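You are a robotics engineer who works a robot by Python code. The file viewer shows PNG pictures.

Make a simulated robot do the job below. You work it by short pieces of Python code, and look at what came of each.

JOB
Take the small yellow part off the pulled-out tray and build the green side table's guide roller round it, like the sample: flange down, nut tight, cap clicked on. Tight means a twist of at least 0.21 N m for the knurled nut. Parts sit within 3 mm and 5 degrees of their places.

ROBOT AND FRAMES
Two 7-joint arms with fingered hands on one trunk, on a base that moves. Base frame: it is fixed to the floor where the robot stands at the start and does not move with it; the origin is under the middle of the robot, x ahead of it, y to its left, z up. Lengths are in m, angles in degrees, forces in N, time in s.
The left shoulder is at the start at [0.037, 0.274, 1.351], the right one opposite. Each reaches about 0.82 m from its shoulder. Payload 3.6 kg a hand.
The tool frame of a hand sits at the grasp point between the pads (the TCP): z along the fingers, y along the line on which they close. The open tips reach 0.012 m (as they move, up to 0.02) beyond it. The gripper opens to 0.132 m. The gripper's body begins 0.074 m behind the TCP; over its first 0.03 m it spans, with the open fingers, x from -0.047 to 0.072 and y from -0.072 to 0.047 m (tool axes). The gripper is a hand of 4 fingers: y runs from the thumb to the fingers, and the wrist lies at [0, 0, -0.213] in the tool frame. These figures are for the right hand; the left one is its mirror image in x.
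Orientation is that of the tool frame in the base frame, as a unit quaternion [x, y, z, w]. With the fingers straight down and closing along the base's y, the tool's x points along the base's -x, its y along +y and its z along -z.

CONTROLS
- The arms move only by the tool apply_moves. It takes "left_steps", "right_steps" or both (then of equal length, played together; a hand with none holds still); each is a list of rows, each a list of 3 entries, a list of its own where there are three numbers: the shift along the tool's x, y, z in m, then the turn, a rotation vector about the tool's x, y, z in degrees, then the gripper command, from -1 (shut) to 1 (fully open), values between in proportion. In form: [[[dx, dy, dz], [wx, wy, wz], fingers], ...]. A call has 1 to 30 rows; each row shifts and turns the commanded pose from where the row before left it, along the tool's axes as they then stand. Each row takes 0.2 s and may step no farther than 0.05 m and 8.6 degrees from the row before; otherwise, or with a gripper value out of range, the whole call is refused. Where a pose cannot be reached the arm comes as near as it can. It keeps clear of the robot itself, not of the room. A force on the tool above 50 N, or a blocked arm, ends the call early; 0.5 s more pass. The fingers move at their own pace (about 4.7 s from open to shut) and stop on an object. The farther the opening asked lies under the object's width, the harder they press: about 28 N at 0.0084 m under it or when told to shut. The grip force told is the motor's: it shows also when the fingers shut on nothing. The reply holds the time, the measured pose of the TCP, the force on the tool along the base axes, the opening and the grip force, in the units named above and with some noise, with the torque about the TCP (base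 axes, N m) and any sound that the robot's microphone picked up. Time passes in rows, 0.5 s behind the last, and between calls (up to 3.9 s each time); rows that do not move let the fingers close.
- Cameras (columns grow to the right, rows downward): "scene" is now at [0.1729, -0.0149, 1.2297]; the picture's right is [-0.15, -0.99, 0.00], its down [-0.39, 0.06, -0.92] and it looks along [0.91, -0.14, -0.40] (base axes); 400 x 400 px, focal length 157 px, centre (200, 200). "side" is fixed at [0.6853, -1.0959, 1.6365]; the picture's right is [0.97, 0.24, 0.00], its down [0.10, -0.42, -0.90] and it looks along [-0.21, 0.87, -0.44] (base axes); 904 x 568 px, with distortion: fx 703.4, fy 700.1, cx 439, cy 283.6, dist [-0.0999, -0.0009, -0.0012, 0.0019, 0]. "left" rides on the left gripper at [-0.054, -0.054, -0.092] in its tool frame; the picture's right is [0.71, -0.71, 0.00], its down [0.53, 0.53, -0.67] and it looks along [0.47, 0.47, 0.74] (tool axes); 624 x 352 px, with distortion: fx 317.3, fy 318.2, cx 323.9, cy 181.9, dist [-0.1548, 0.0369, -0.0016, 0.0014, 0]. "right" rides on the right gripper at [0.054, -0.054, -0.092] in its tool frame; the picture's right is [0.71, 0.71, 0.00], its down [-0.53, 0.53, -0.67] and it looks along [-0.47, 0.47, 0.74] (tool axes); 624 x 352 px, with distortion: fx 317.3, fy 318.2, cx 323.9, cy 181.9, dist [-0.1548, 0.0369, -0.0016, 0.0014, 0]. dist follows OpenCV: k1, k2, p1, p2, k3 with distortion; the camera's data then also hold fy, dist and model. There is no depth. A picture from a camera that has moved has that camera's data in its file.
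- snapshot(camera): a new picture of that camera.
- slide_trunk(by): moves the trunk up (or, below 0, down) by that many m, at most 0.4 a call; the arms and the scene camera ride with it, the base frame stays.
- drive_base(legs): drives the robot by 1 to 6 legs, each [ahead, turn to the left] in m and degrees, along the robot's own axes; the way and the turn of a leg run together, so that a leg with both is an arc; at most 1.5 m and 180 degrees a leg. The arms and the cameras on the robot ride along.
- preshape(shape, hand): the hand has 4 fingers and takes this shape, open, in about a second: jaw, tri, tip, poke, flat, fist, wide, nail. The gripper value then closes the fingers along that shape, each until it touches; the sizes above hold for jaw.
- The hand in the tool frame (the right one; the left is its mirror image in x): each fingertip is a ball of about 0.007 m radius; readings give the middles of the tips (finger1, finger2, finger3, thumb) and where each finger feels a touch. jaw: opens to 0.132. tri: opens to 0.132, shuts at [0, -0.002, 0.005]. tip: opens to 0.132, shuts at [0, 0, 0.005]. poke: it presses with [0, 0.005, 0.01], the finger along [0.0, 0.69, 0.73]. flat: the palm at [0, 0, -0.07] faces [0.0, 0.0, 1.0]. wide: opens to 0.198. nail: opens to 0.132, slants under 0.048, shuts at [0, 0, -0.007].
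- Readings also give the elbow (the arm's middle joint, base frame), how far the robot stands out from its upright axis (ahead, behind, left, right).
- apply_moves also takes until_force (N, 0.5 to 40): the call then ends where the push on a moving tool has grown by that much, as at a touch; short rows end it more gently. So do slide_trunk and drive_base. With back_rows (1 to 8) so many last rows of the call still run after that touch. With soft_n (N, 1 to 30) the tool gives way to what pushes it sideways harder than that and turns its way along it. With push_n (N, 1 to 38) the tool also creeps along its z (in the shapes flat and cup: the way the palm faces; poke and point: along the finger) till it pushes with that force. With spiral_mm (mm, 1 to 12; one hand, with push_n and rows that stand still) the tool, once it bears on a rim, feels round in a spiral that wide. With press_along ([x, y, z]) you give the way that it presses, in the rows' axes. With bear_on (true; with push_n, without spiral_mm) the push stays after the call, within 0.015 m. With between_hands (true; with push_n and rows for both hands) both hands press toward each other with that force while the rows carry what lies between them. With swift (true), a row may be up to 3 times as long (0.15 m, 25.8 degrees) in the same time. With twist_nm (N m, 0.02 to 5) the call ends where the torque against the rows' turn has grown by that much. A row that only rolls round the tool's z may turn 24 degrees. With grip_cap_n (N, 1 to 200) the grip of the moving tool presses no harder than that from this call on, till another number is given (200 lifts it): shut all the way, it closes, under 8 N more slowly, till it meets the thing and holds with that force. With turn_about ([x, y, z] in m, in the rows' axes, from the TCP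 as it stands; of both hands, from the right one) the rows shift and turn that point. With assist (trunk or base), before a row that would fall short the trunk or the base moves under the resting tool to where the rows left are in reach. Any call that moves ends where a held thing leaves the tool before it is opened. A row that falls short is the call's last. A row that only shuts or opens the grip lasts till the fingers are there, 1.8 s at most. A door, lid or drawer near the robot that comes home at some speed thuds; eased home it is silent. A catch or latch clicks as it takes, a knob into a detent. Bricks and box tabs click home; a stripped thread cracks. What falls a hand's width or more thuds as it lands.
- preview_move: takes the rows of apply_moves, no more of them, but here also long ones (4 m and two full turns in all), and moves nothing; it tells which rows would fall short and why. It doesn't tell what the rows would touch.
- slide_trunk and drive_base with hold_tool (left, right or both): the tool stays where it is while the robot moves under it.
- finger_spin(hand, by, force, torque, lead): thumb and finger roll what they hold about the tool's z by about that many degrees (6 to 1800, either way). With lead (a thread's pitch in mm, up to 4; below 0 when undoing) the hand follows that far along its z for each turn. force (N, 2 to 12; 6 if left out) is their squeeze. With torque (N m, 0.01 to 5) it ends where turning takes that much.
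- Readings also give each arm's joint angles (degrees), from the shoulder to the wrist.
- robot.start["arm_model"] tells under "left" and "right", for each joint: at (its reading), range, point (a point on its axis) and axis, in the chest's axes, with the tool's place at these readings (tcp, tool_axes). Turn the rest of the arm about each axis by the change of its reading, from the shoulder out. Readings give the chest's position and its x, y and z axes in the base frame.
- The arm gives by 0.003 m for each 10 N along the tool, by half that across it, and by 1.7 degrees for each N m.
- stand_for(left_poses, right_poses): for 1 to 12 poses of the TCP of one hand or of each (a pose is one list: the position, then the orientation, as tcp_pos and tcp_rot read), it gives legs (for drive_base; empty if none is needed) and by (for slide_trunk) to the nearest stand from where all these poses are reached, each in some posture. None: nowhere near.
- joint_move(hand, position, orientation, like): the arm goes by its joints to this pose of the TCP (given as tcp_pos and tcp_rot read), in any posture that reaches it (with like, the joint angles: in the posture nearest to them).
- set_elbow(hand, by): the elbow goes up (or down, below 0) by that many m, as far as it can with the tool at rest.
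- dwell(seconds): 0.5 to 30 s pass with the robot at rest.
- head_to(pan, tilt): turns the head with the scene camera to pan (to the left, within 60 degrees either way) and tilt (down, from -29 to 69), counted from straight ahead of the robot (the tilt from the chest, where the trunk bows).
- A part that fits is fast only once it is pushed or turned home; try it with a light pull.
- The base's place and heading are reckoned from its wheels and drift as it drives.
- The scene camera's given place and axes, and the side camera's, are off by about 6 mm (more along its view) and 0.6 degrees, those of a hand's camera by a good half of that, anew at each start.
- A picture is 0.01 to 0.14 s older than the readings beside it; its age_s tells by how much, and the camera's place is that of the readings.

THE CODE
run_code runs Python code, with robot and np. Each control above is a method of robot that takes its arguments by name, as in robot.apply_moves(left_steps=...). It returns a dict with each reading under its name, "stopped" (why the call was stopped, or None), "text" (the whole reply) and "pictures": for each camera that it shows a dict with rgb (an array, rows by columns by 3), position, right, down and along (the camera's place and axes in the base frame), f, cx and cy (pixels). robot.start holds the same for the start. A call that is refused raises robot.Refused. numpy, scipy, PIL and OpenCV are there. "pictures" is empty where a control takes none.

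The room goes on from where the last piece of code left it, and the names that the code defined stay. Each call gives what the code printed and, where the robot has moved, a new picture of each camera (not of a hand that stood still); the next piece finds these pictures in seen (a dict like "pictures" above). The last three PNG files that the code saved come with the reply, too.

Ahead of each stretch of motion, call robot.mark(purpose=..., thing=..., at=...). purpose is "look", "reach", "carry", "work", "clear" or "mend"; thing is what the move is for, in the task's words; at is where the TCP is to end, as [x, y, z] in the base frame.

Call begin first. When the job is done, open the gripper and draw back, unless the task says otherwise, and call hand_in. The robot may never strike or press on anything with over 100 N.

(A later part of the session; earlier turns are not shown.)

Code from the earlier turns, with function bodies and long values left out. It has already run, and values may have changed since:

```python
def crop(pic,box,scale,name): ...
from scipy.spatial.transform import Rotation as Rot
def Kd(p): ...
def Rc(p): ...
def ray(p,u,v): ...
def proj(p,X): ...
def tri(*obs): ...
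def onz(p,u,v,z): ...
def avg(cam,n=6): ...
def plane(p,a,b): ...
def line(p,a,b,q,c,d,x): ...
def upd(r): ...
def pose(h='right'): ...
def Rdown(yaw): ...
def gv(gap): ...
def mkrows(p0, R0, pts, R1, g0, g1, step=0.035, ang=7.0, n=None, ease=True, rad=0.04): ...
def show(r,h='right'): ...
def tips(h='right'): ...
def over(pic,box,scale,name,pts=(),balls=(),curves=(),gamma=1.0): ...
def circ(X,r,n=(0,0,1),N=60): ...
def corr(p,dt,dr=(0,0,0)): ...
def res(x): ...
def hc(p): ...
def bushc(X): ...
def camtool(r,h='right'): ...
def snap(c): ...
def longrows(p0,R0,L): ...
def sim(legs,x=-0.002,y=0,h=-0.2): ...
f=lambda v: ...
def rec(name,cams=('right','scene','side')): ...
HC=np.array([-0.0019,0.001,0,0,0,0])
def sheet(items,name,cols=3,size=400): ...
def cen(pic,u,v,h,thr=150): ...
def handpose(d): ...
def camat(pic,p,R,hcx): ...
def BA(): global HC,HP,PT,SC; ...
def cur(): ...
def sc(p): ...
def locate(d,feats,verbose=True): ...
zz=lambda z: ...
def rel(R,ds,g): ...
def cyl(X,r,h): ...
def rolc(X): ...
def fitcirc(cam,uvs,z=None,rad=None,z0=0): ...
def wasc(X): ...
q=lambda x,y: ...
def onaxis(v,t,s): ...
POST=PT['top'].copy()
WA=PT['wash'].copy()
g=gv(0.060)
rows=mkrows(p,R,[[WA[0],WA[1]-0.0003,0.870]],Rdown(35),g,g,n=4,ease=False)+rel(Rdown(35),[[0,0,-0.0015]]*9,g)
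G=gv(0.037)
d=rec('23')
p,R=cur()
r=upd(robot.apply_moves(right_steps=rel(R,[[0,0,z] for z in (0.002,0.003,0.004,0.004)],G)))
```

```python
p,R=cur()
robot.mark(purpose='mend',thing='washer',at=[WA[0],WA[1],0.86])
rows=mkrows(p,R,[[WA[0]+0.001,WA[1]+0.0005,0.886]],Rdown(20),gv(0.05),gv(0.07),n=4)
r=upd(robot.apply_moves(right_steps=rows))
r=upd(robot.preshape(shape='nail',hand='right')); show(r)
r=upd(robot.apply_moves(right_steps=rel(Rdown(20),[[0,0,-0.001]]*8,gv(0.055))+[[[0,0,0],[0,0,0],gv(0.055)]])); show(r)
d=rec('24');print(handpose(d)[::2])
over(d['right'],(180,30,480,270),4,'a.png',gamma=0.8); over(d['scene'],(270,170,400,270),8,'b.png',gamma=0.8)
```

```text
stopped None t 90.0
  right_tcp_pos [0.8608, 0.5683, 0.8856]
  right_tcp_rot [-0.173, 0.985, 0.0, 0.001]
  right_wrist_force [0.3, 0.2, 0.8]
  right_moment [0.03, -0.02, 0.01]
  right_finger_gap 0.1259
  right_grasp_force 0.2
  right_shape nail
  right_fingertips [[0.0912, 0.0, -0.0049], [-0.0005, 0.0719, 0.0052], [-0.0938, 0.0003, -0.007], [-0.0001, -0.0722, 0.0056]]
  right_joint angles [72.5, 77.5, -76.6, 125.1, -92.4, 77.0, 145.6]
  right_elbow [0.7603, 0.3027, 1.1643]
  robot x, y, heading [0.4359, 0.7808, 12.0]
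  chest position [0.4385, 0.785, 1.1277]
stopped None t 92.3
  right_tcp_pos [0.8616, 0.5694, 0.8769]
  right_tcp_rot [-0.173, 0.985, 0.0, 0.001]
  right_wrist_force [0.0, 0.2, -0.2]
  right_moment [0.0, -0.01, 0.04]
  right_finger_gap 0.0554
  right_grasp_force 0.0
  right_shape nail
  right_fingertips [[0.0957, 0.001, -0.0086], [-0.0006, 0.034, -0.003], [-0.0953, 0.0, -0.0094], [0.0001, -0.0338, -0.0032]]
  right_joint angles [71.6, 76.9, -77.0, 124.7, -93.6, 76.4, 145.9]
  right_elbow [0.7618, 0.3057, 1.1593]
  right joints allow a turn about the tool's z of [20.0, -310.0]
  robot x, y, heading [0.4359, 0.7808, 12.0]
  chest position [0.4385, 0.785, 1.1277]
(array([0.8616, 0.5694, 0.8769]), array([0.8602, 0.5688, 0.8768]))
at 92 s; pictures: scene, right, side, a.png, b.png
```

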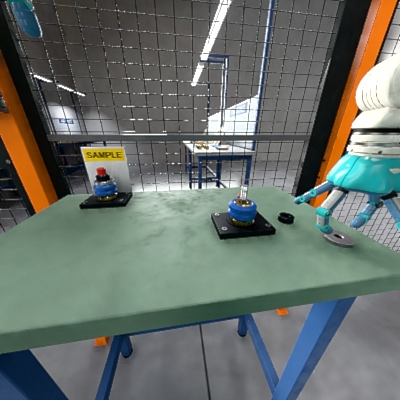

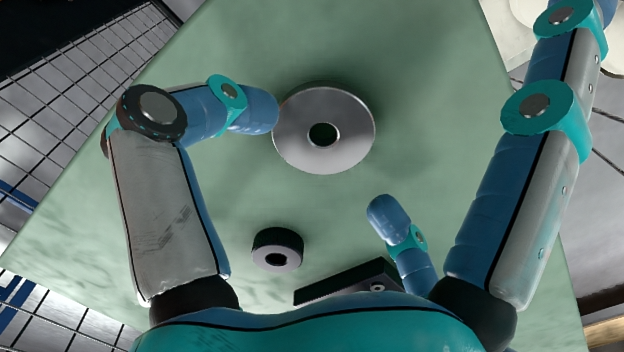

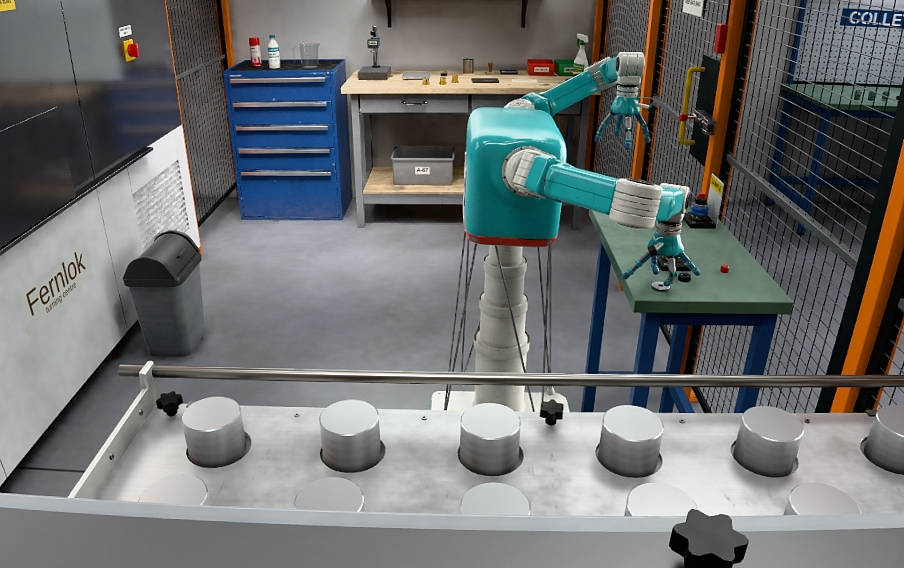

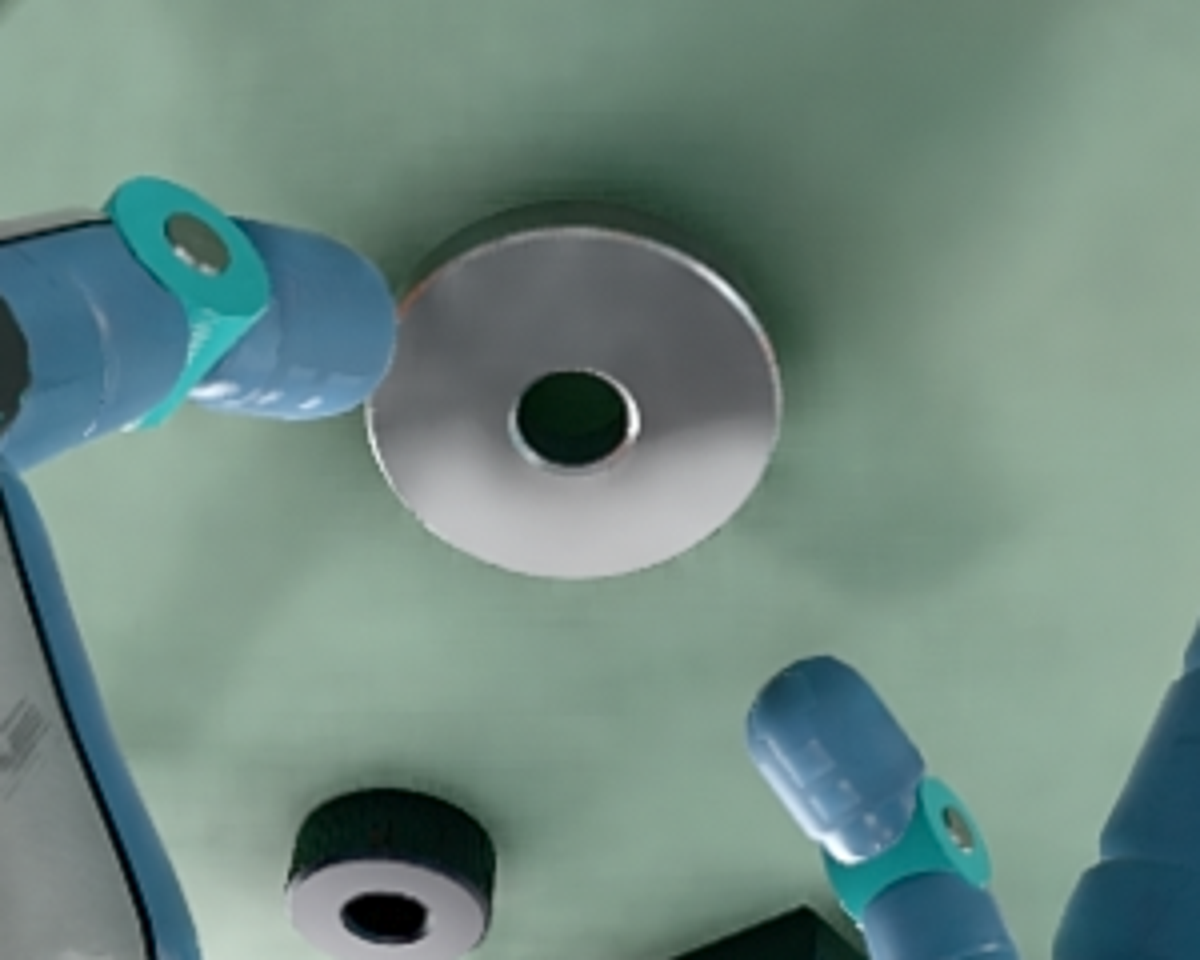

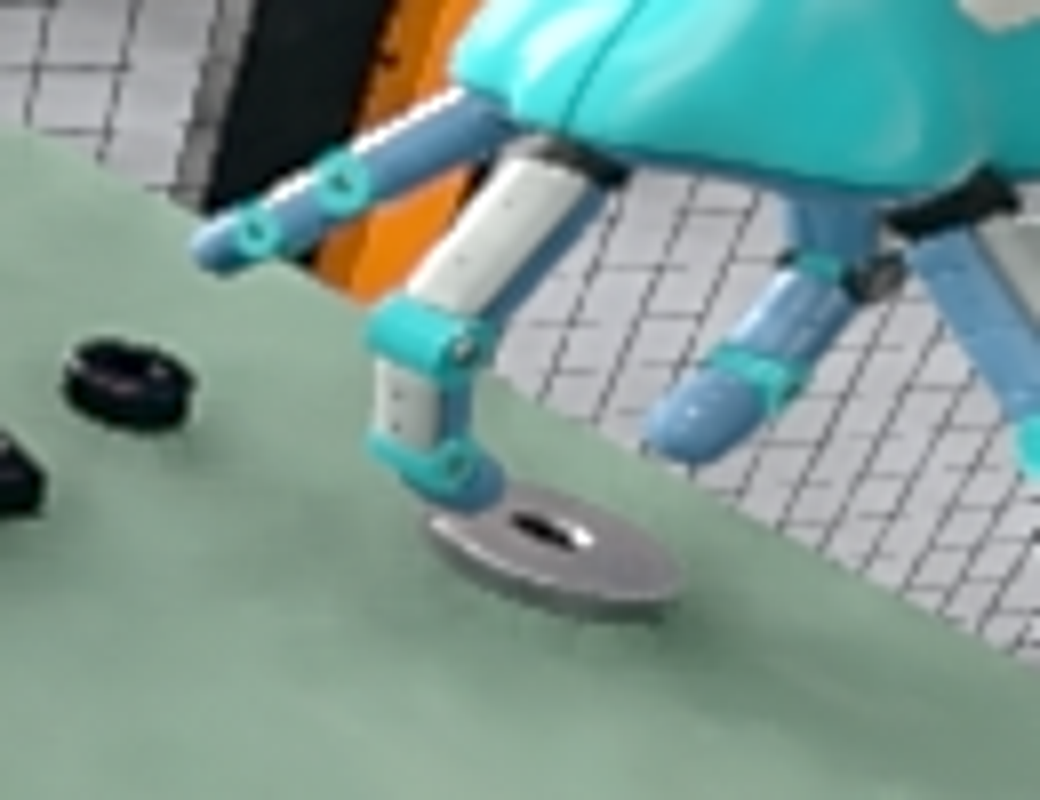

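```python
p,R=cur();cam=camat(d['right'],p,R,HC)
X=onz(cam,323.0,134.5,0.8575);print(X,R.inv().apply(X-p));assert np.linalg.norm(X-WA)<0.004
print('nut',onz(cam,180+385/4-.5,30+919/4-.5,PT['nut'][2]))
g=gv(0.055)
rows=mkrows(p,R,[[X[0],X[1],0.864]],Rdown(20),g,g,n=4,ease=False)+rel(Rdown(20),[[0,0,-0.0015]]*11,g)
r=upd(robot.apply_moves(right_steps=rows,until_force=3)); show(r)
d=rec('25');print(handpose(d)[::2])
over(d['right'],(180,30,480,300),4,'a.png',gamma=0.8); over(d['scene'],(270,170,400,270),8,'b.png',gamma=0.8)
```

```text
[0.8625 0.5676 0.8575] [-0.001  -0.0019  0.0193]
nut [0.9255 0.6337 0.8636]
stopped stopped in row 13 (right hand): the force on the tool changed by as much as was asked; the commanded pose now lies on the row's line, as far along as the tool got t 95.5
  right_tcp_pos [0.8611, 0.5655, 0.8549]
  right_tcp_rot [-0.174, 0.985, 0.0, 0.001]
  right_wrist_force [1.1, -0.4, 1.6]
  right_moment [-0.07, -0.01, -0.02]
  right_finger_gap 0.055
  right_grasp_force 0.0
  right_shape nail
  right_fingertips [[0.0957, 0.001, -0.0086], [-0.0006, 0.034, -0.003], [-0.0953, 0.0, -0.0094], [0.0001, -0.0338, -0.0032]]
  right_touch [None, None, None, [0.001, -0.0326, 0.0038]]
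  right_joint angles [69.0, 75.7, -78.2, 123.6, -96.8, 74.5, 145.8]
  right_elbow [0.7615, 0.3044, 1.1506]
  right joints allow a turn about the tool's z of [20.0, -310.0]
  robot x, y, heading [0.4359, 0.7808, 12.0]
  chest position [0.4384, 0.785, 1.1277]
(array([0.8611, 0.5655, 0.8549]), array([0.8629, 0.566 , 0.8548]))
at 95 s; pictures: scene, right, side, a.png, b.png
```

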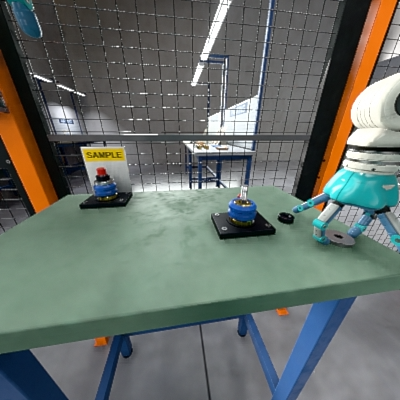

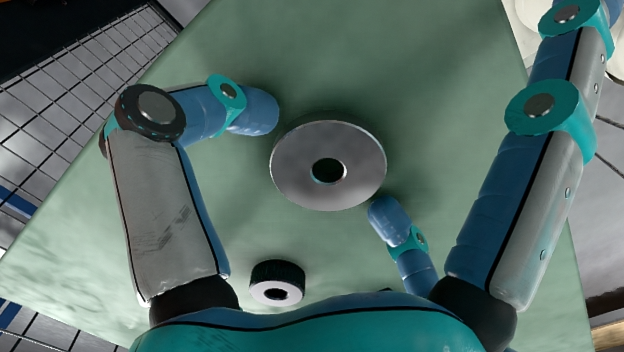

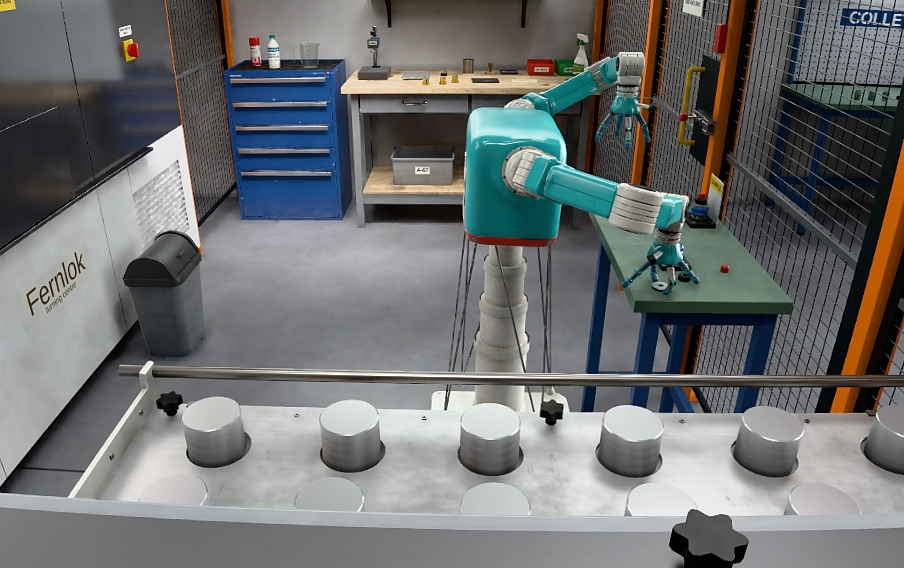

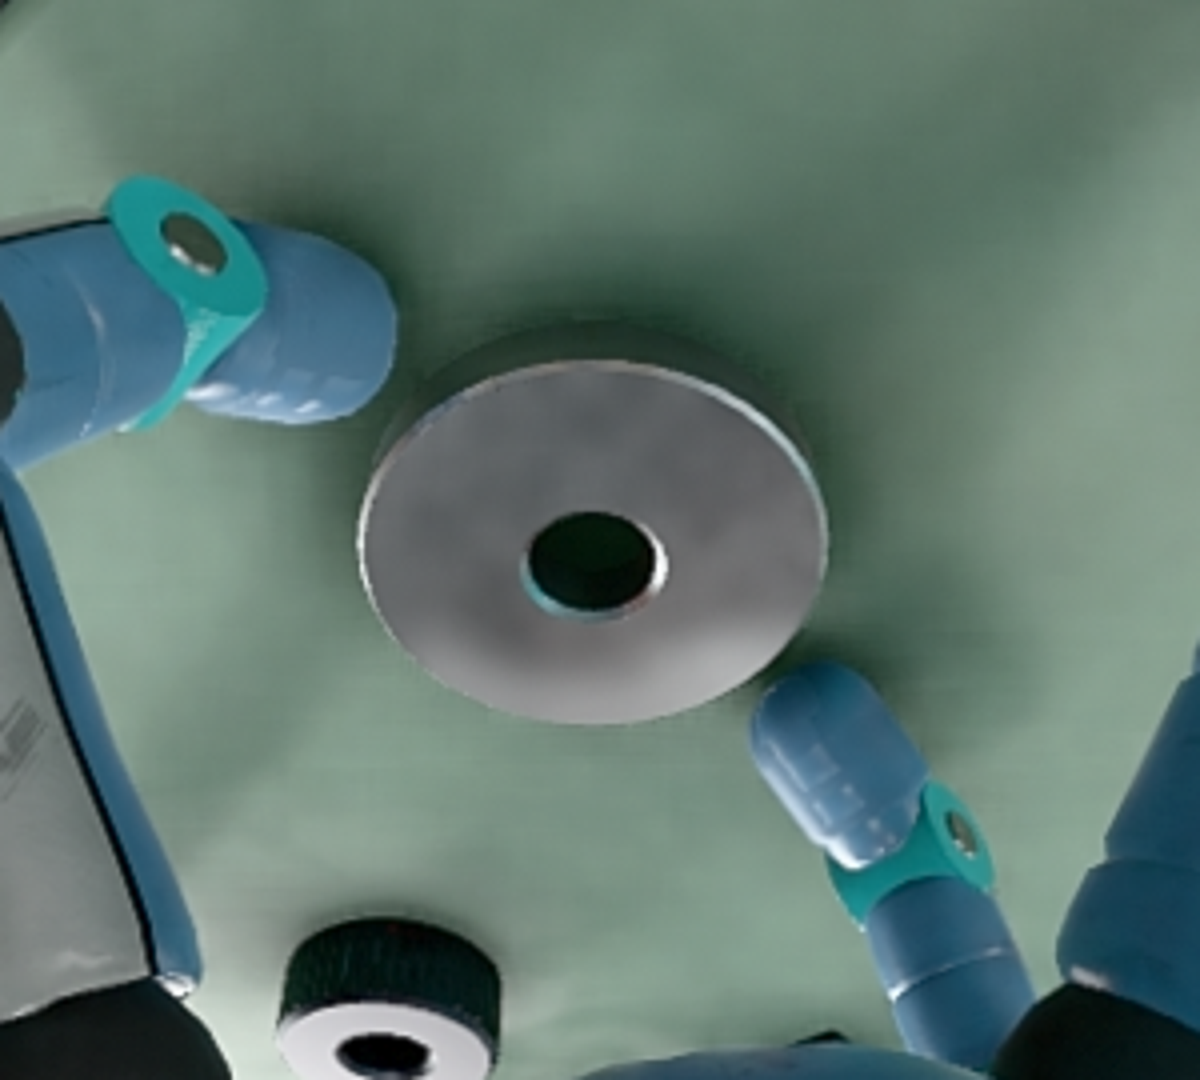

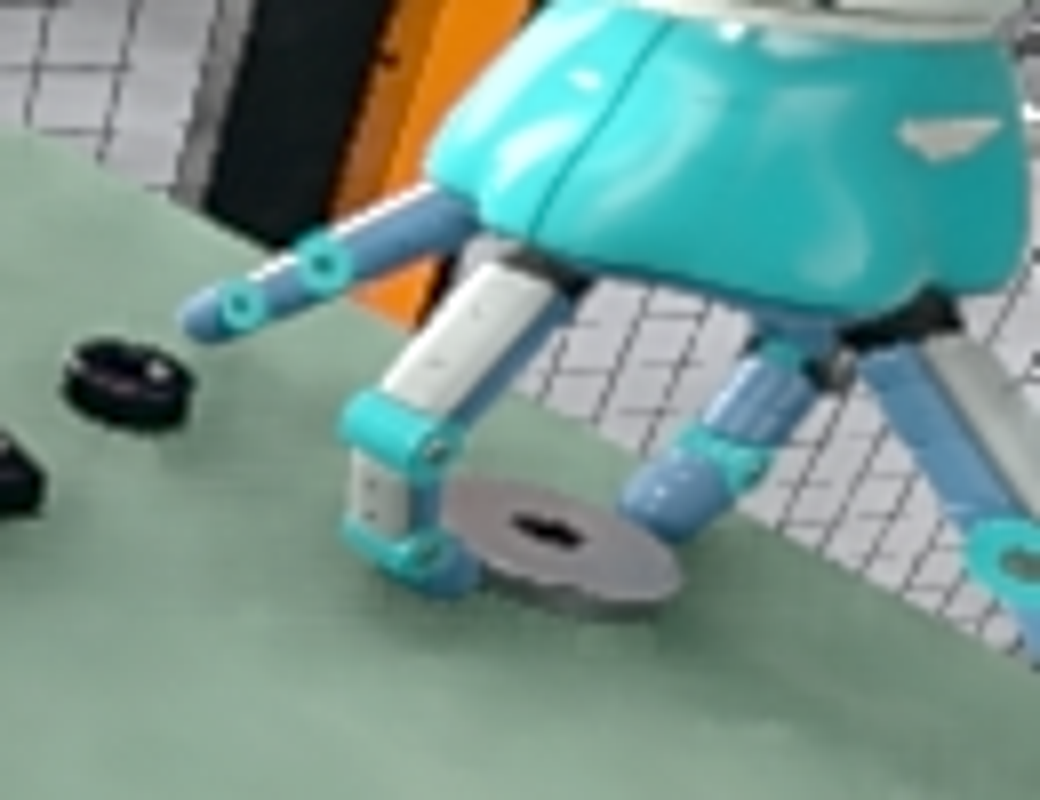

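```python
camT=camat(d['right'],np.zeros(3),Rot.identity(),HC)
w=onz(camT,328.2,171,-0.0025);print(w,proj(camT,[[0,-0.034,-0.003],[0,0.034,-0.003]]))
dx=float(np.clip((w[0]-0.0013)/2,-0.0015,0));dy=float(np.clip(w[1],-0.001,0.001))
G=-1
rows=[[[dx,dy,0],[0,0,0],g]]+[[[0,0,0],[0,0,0],G]]*6
r=upd(robot.apply_moves(right_steps=rows,grip_cap_n=5,push_n=3)); print(r['text'][:300]);show(r)
d=rec('26');print(handpose(d)[::2])
over(d['right'],(180,30,480,300),4,'a.png',gamma=0.8); over(d['scene'],(270,170,400,270),8,'b.png',gamma=0.8)
```

```text
[-0.0011  0.0013 -0.0025] [[257.8358 113.7646]
 [382.1985 210.877 ]]
t: 98.7
left_tcp_pos: [0.7333, 0.9691, 1.1311]
left_tcp_rot: [-0.106, 0.994, 0.0, -0.002]
left_wrist_force: [0.3, 0.2, -0.3]
left_mean force: [0.07, 0.2, -0.05]
left_moment: [-0.01, 0.0, 0.0]
left_finger_gap: 0.1321
left_grasp_force: 0.0
left_shape: jaw
left_fingertips: [[-0.0724, -0.0009, 0.0051], 
stopped None t 98.7
  right_tcp_pos [0.8617, 0.5681, 0.8562]
  right_tcp_rot [-0.174, 0.985, 0.0, -0.001]
  right_wrist_force [-0.2, 1.1, 4.0]
  right_mean force [0.15, 0.21, 3.98]
  right_moment [-0.02, -0.08, 0.0]
  right_finger_gap 0.0434
  right_grasp_force 4.7
  right_shape nail
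  right_fingertips [[0.0846, 0.0001, -0.0008], [0.0, 0.0244, -0.0066], [-0.0859, 0.0011, -0.0002], [-0.0003, -0.0289, -0.0069]]
  right_touch [[0.0813, 0.0004, 0.0041], [0.0022, 0.0212, -0.0015], [-0.0856, 0.0001, 0.0041], [0.0003, -0.0247, -0.0019]]
  right_joint angles [69.0, 75.3, -78.0, 123.0, -96.5, 74.6, 145.4]
  right_elbow [0.7635, 0.3062, 1.1495]
  right joints allow a turn about the tool's z of [20.0, -310.0]
  robot x, y, heading [0.4359, 0.7808, 12.0]
  chest position [0.4383, 0.7852, 1.1277]
(array([0.8617, 0.5681, 0.8562]), array([0.8635, 0.5675, 0.854 ]))
at 99 s; pictures: scene, right, side, a.png, b.png
```

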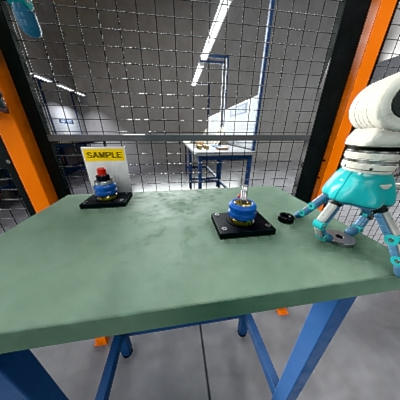

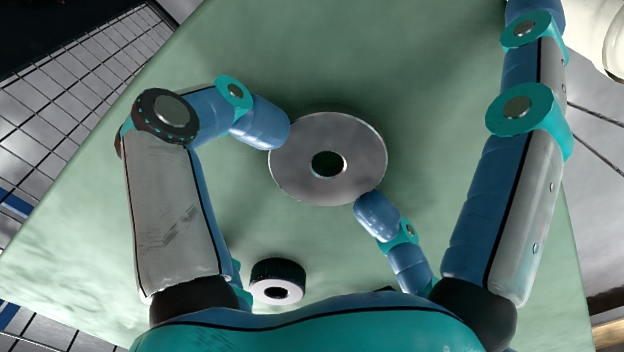

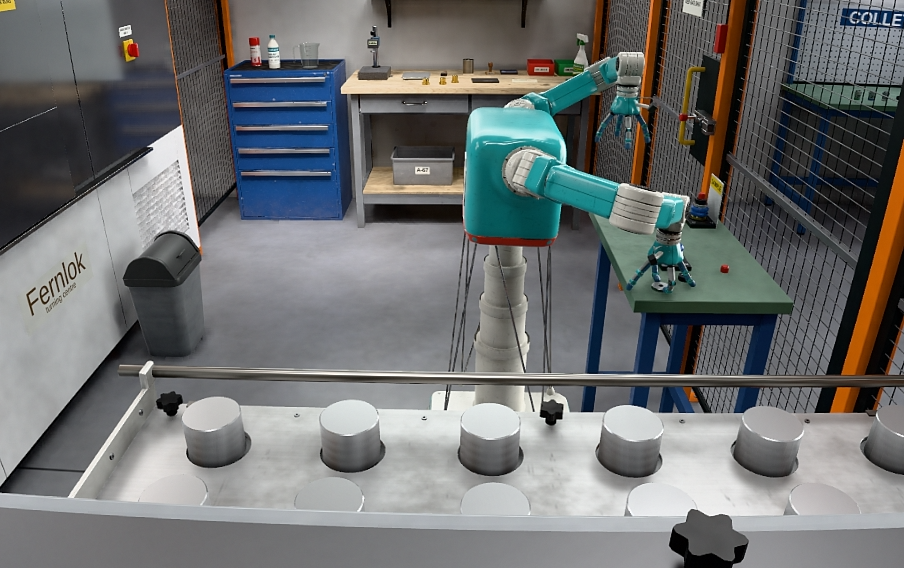

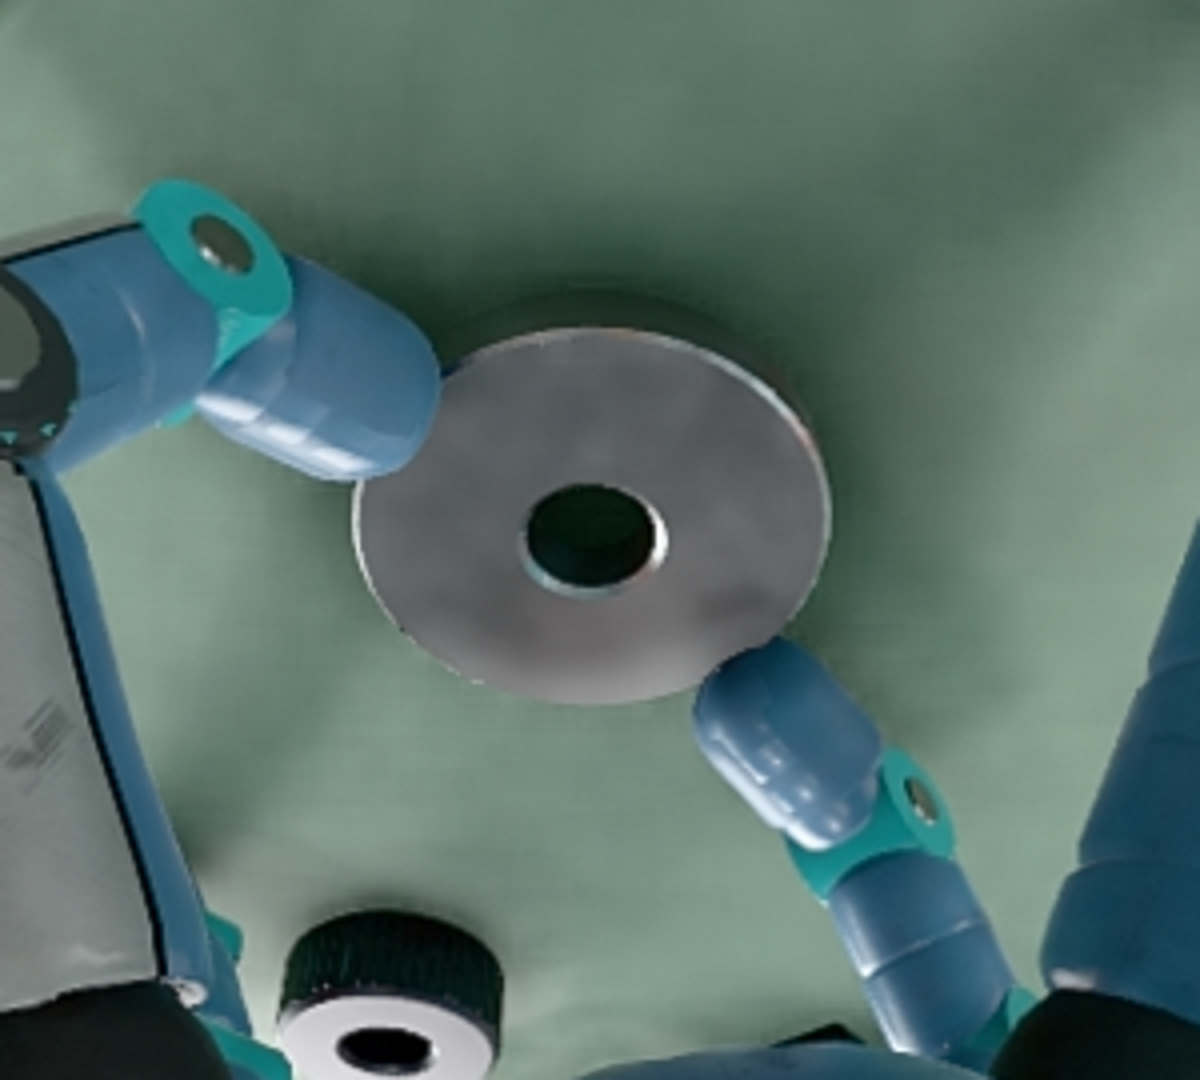

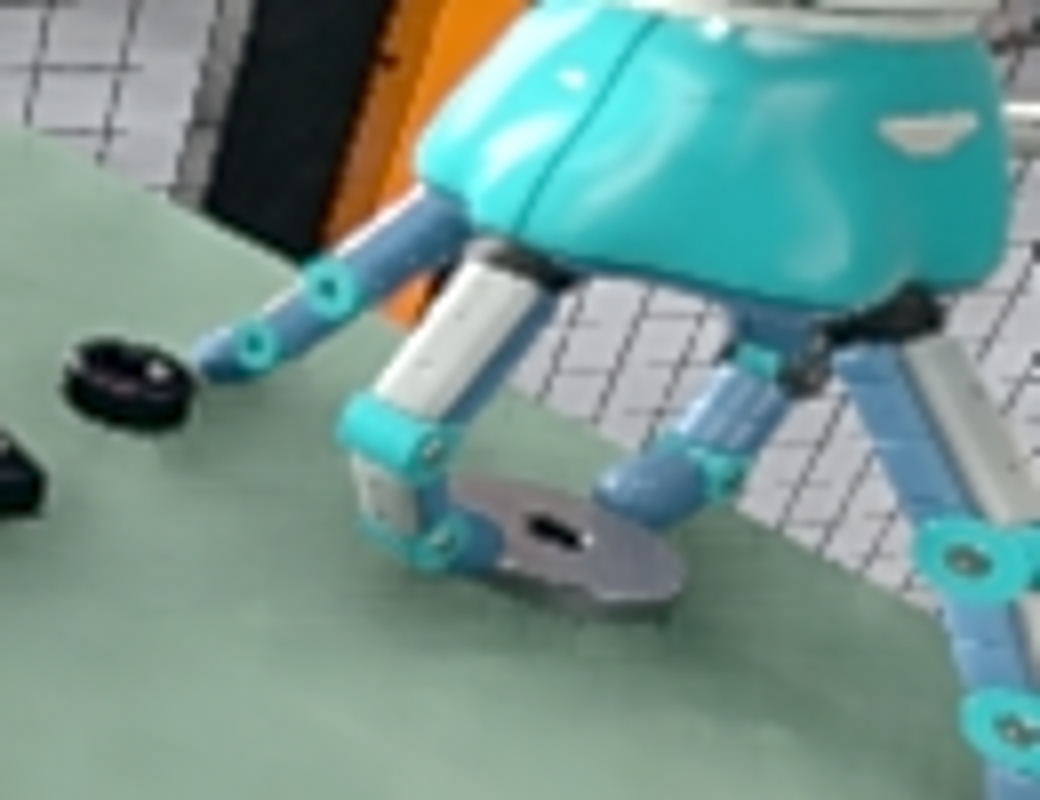

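```python
g=gv(0.049)
r=upd(robot.apply_moves(right_steps=[[[0,0,0],[0,0,0],g],[[0,-0.0015,0],[0,0,0],g]]+[[[0,0,0],[0,0,0],g]]*5,push_n=3)); show(r)
d=rec('27');print(handpose(d)[::2])
over(d['right'],(180,30,480,300),4,'a.png',gamma=0.8); over(d['scene'],(270,170,400,270),8,'b.png',gamma=0.8)
```

```text
stopped None t 100.8
  right_tcp_pos [0.8644, 0.5675, 0.8539]
  right_tcp_rot [-0.174, 0.985, 0.0, -0.001]
  right_wrist_force [-0.1, 0.3, 2.4]
  right_mean force [-0.18, 0.77, 1.91]
  right_moment [0.04, -0.09, 0.03]
  right_finger_gap 0.0465
  right_grasp_force 0.0
  right_shape nail
  right_fingertips [[0.0851, -0.0005, -0.0013], [0.0003, 0.0281, -0.0069], [-0.0859, 0.0011, -0.0002], [-0.0003, -0.0289, -0.0069]]
  right_touch [[0.0825, -0.0005, 0.005], None, [-0.0859, 0.0003, 0.0035], None]
  right_joint angles [69.0, 75.4, -78.0, 122.9, -96.3, 74.5, 145.1]
  right_elbow [0.7666, 0.3045, 1.1495]
  right joints allow a turn about the tool's z of [20.0, -310.0]
  robot x, y, heading [0.4359, 0.7808, 12.0]
  chest position [0.4383, 0.7851, 1.1277]
(array([0.8644, 0.5675, 0.8539]), array([0.8647, 0.567 , 0.8548]))
at 101 s; pictures: scene, side, a.png, b.png
```

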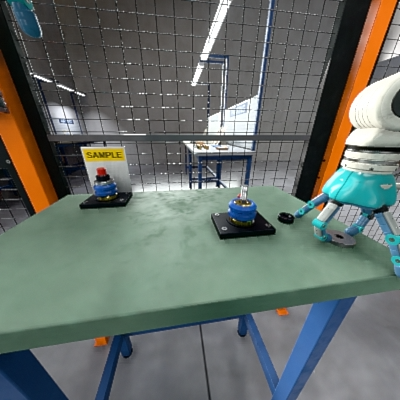

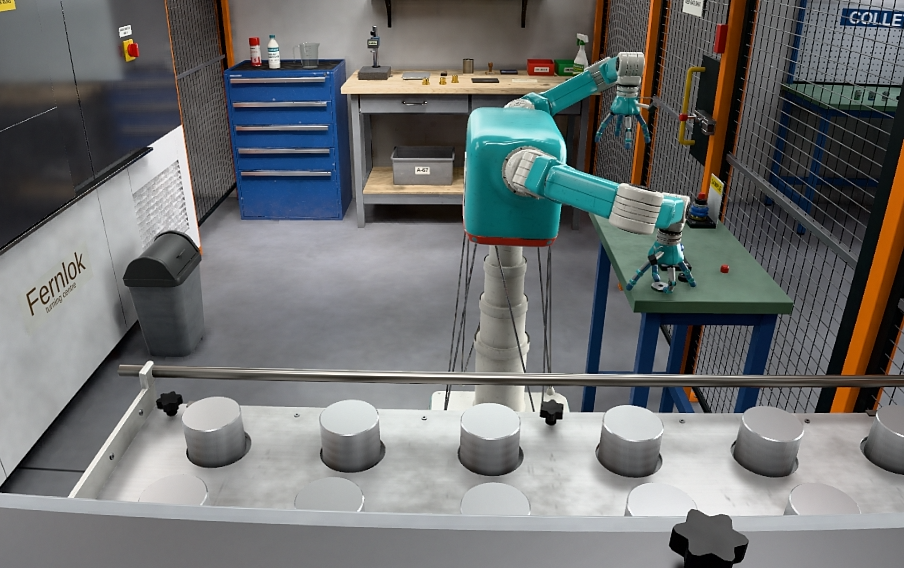

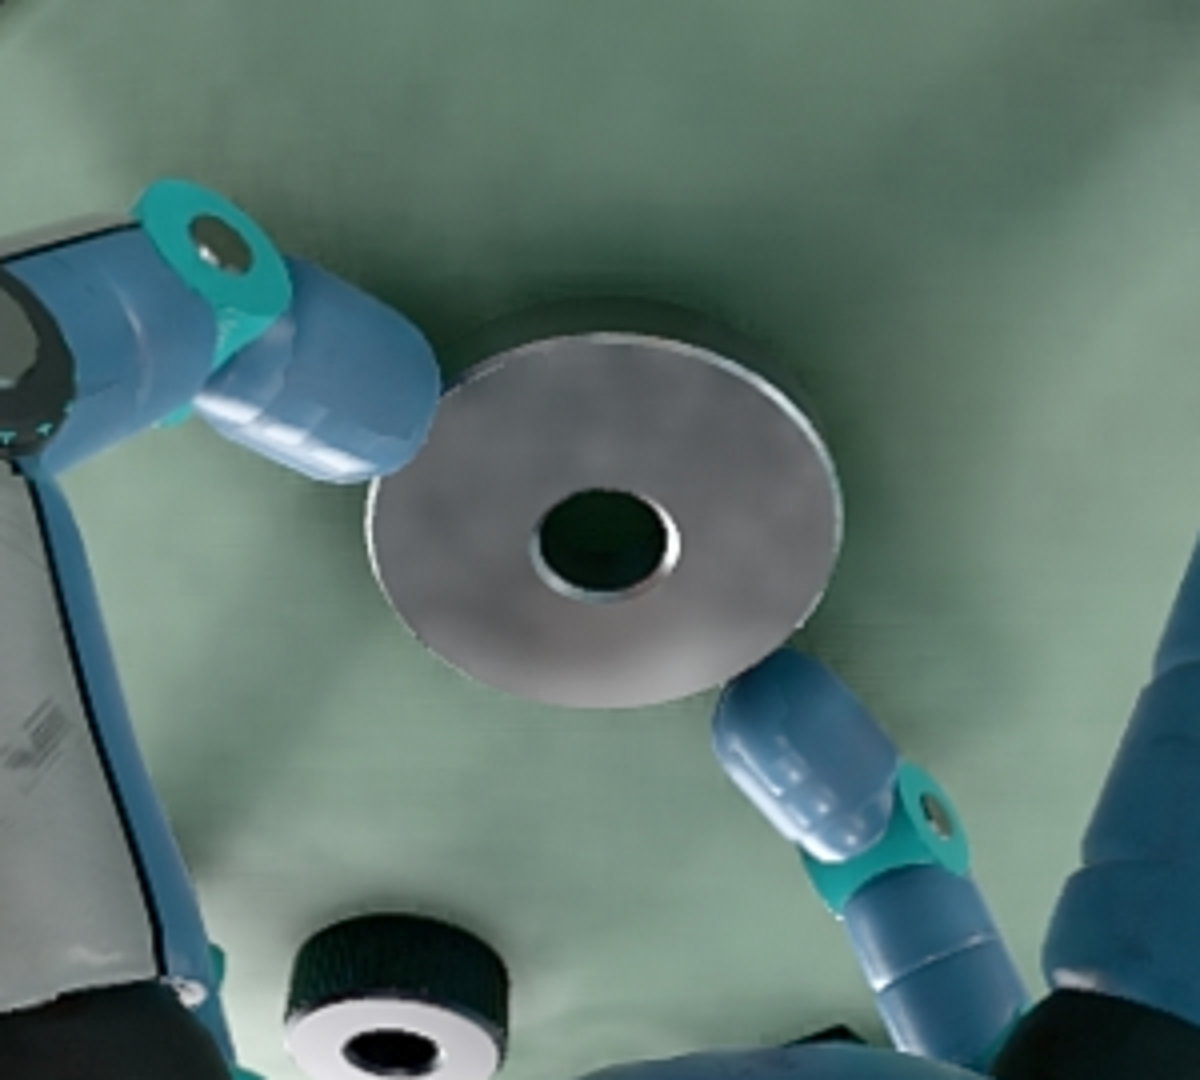

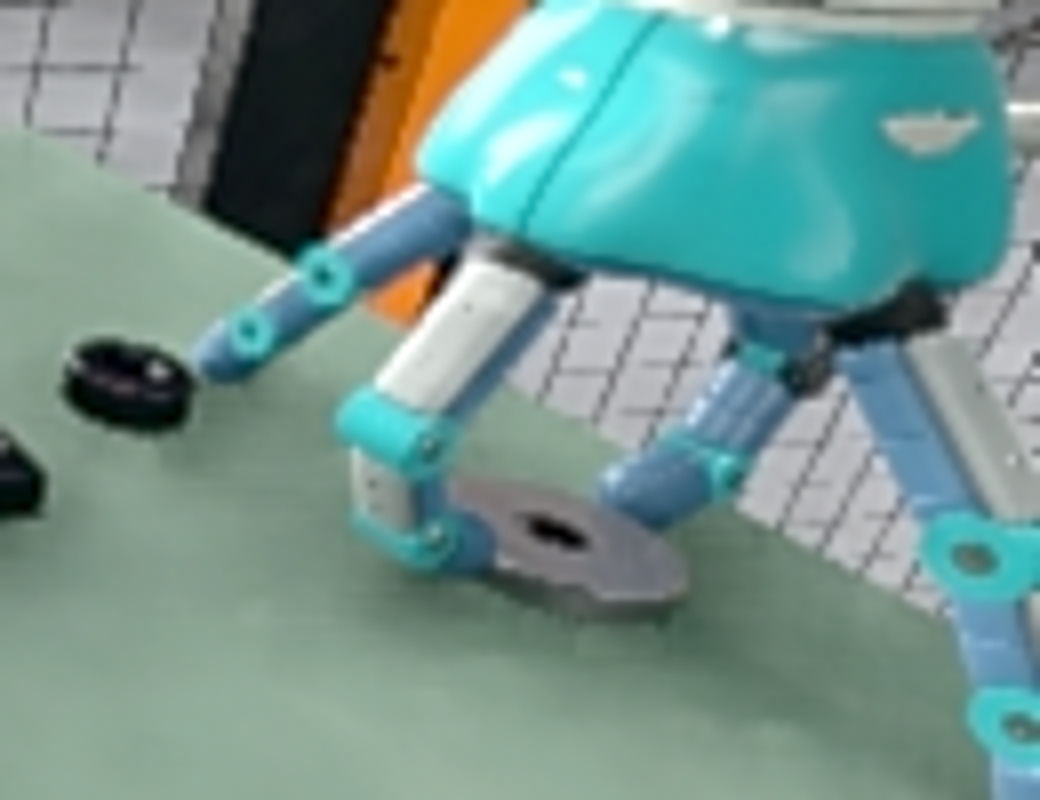

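```python
r=upd(robot.apply_moves(right_steps=[[[0.0006,0,0],[0,0,0],g]]*2+[[[0,0,0],[0,0,0],g]]*6,push_n=9)); show(r)
d=rec('28');print(handpose(d)[::2])
over(d['right'],(180,30,480,300),4,'a.png',gamma=0.8); over(d['scene'],(270,170,400,270),8,'b.png',gamma=0.8)
```

```text
stopped None t 102.9
  right_tcp_pos [0.8653, 0.5676, 0.8532]
  right_tcp_rot [-0.173, 0.985, 0.001, 0.007]
  right_wrist_force [0.8, 0.0, 10.1]
  right_mean force [0.74, 0.08, 8.74]
  right_moment [0.14, -0.35, -0.01]
  right_finger_gap 0.0427
  right_grasp_force 0.0
  right_shape nail
  right_fingertips [[0.0859, 0.0003, -0.0024], [0.0003, 0.0281, -0.0069], [-0.0844, 0.0006, -0.0004], [-0.0003, -0.0289, -0.0069]]
  right_touch [[0.0835, -0.001, 0.0008], None, [-0.0846, -0.0001, 0.004], [0.001, -0.0229, -0.0044]]
  right_joint angles [68.5, 75.7, -78.0, 123.4, -97.5, 73.9, 145.6]
  right_elbow [0.7626, 0.3061, 1.1452]
  right joints allow a turn about the tool's z of [20.0, -310.0]
  robot x, y, heading [0.4359, 0.7808, 12.0]
  chest position [0.4394, 0.7855, 1.1291]
(array([0.8653, 0.5676, 0.8532]), array([0.8644, 0.5666, 0.8537]))
at 103 s; pictures: scene, side, a.png, b.png
```

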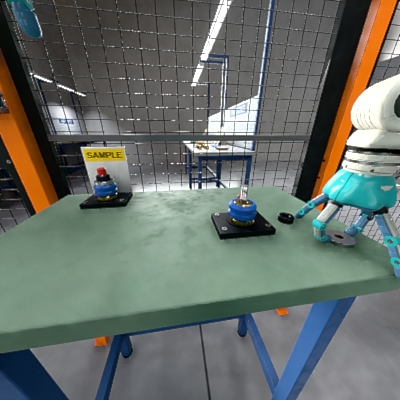

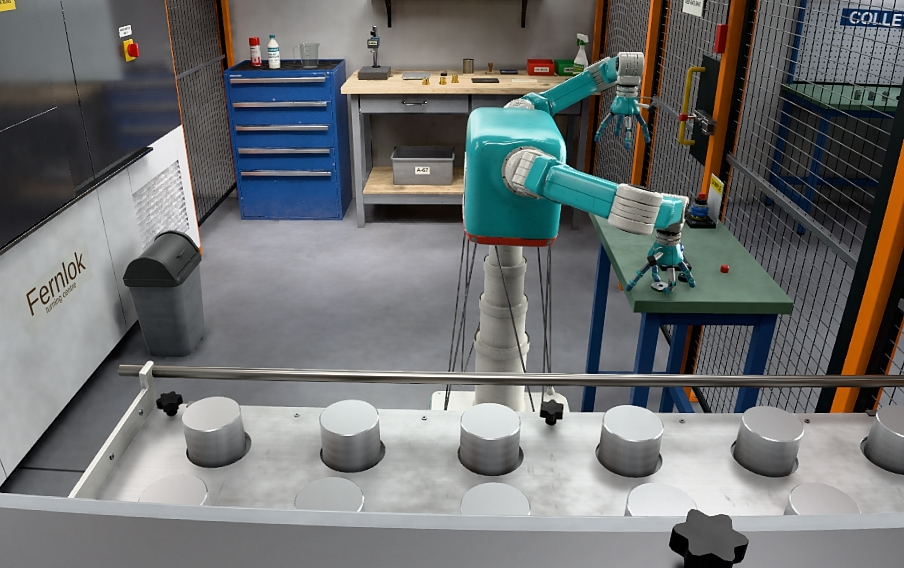

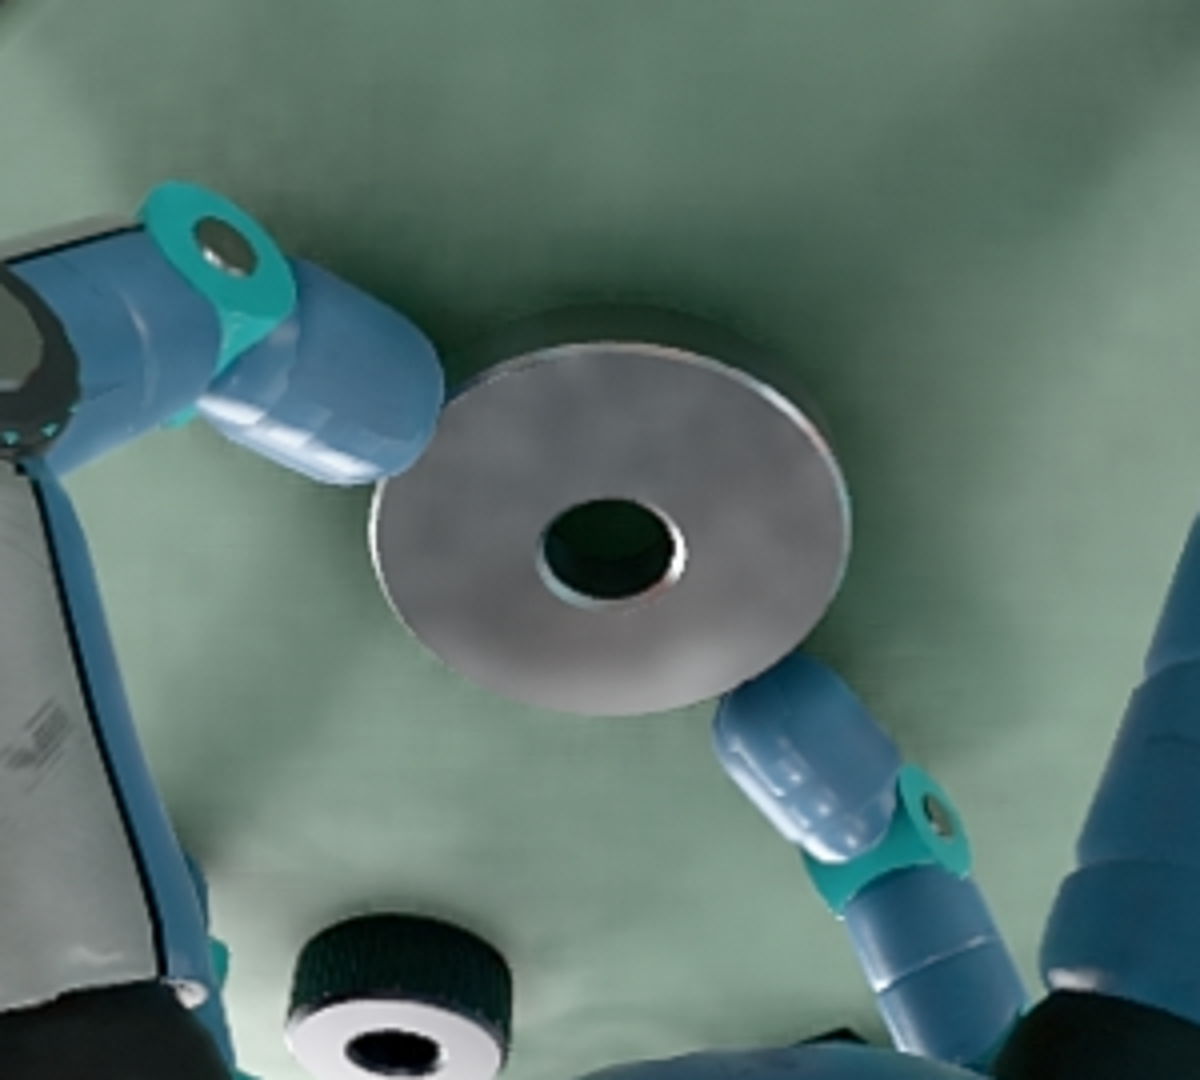

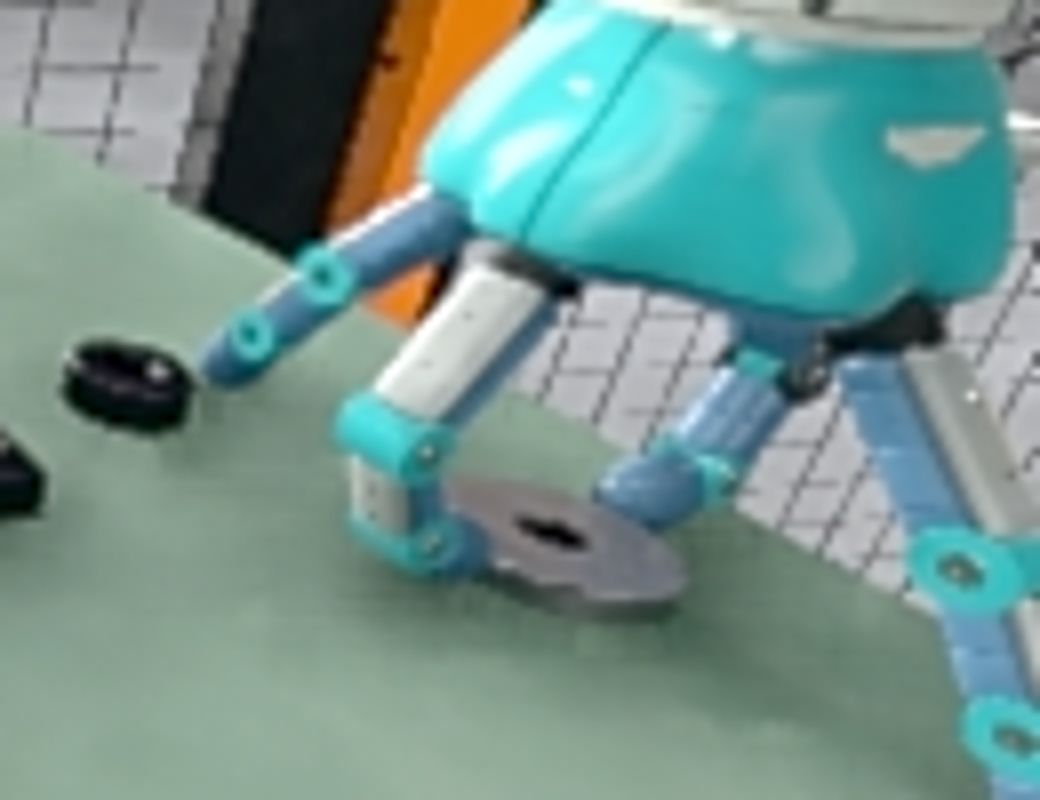

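```python
G=-1
r=upd(robot.apply_moves(right_steps=[[[0.0005,0,0],[0,0,0],G]]+[[[0,0,0],[0,0,0],G]]*4,push_n=10,grip_cap_n=7)); show(r)
d=rec('29');print(handpose(d)[::2])
over(d['right'],(180,30,480,300),4,'a.png',gamma=0.8); over(d['scene'],(270,170,400,270),8,'b.png',gamma=0.8)
```

```text
stopped None t 105.0
  right_tcp_pos [0.863, 0.5667, 0.8487]
  right_tcp_rot [-0.173, 0.985, -0.002, 0.0]
  right_wrist_force [2.1, -1.6, 10.3]
  right_mean force [1.23, -0.85, 10.2]
  right_moment [0.01, -0.12, -0.01]
  right_finger_gap 0.042
  right_grasp_force 7.5
  right_shape nail
  right_fingertips [[0.0867, 0.0001, -0.0015], [-0.0004, 0.0272, -0.0084], [-0.093, 0.0002, -0.0062], [0.0003, -0.0271, -0.0084]]
  right_touch [[0.081, -0.0005, -0.0011], [0.0006, 0.0229, -0.0064], [-0.0935, -0.0002, -0.0011], [0.0007, -0.0243, -0.0041]]
  right_joint angles [68.2, 75.3, -78.2, 123.0, -97.6, 74.1, 145.6]
  right_elbow [0.7635, 0.3069, 1.1471]
  right joints allow a turn about the tool's z of [20.0, -310.0]
  robot x, y, heading [0.4359, 0.7808, 12.0]
  chest position [0.4394, 0.7854, 1.129]
(array([0.863 , 0.5667, 0.8487]), array([0.864 , 0.5666, 0.8491]))
at 105 s; pictures: scene, right, side, a.png, b.png
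```

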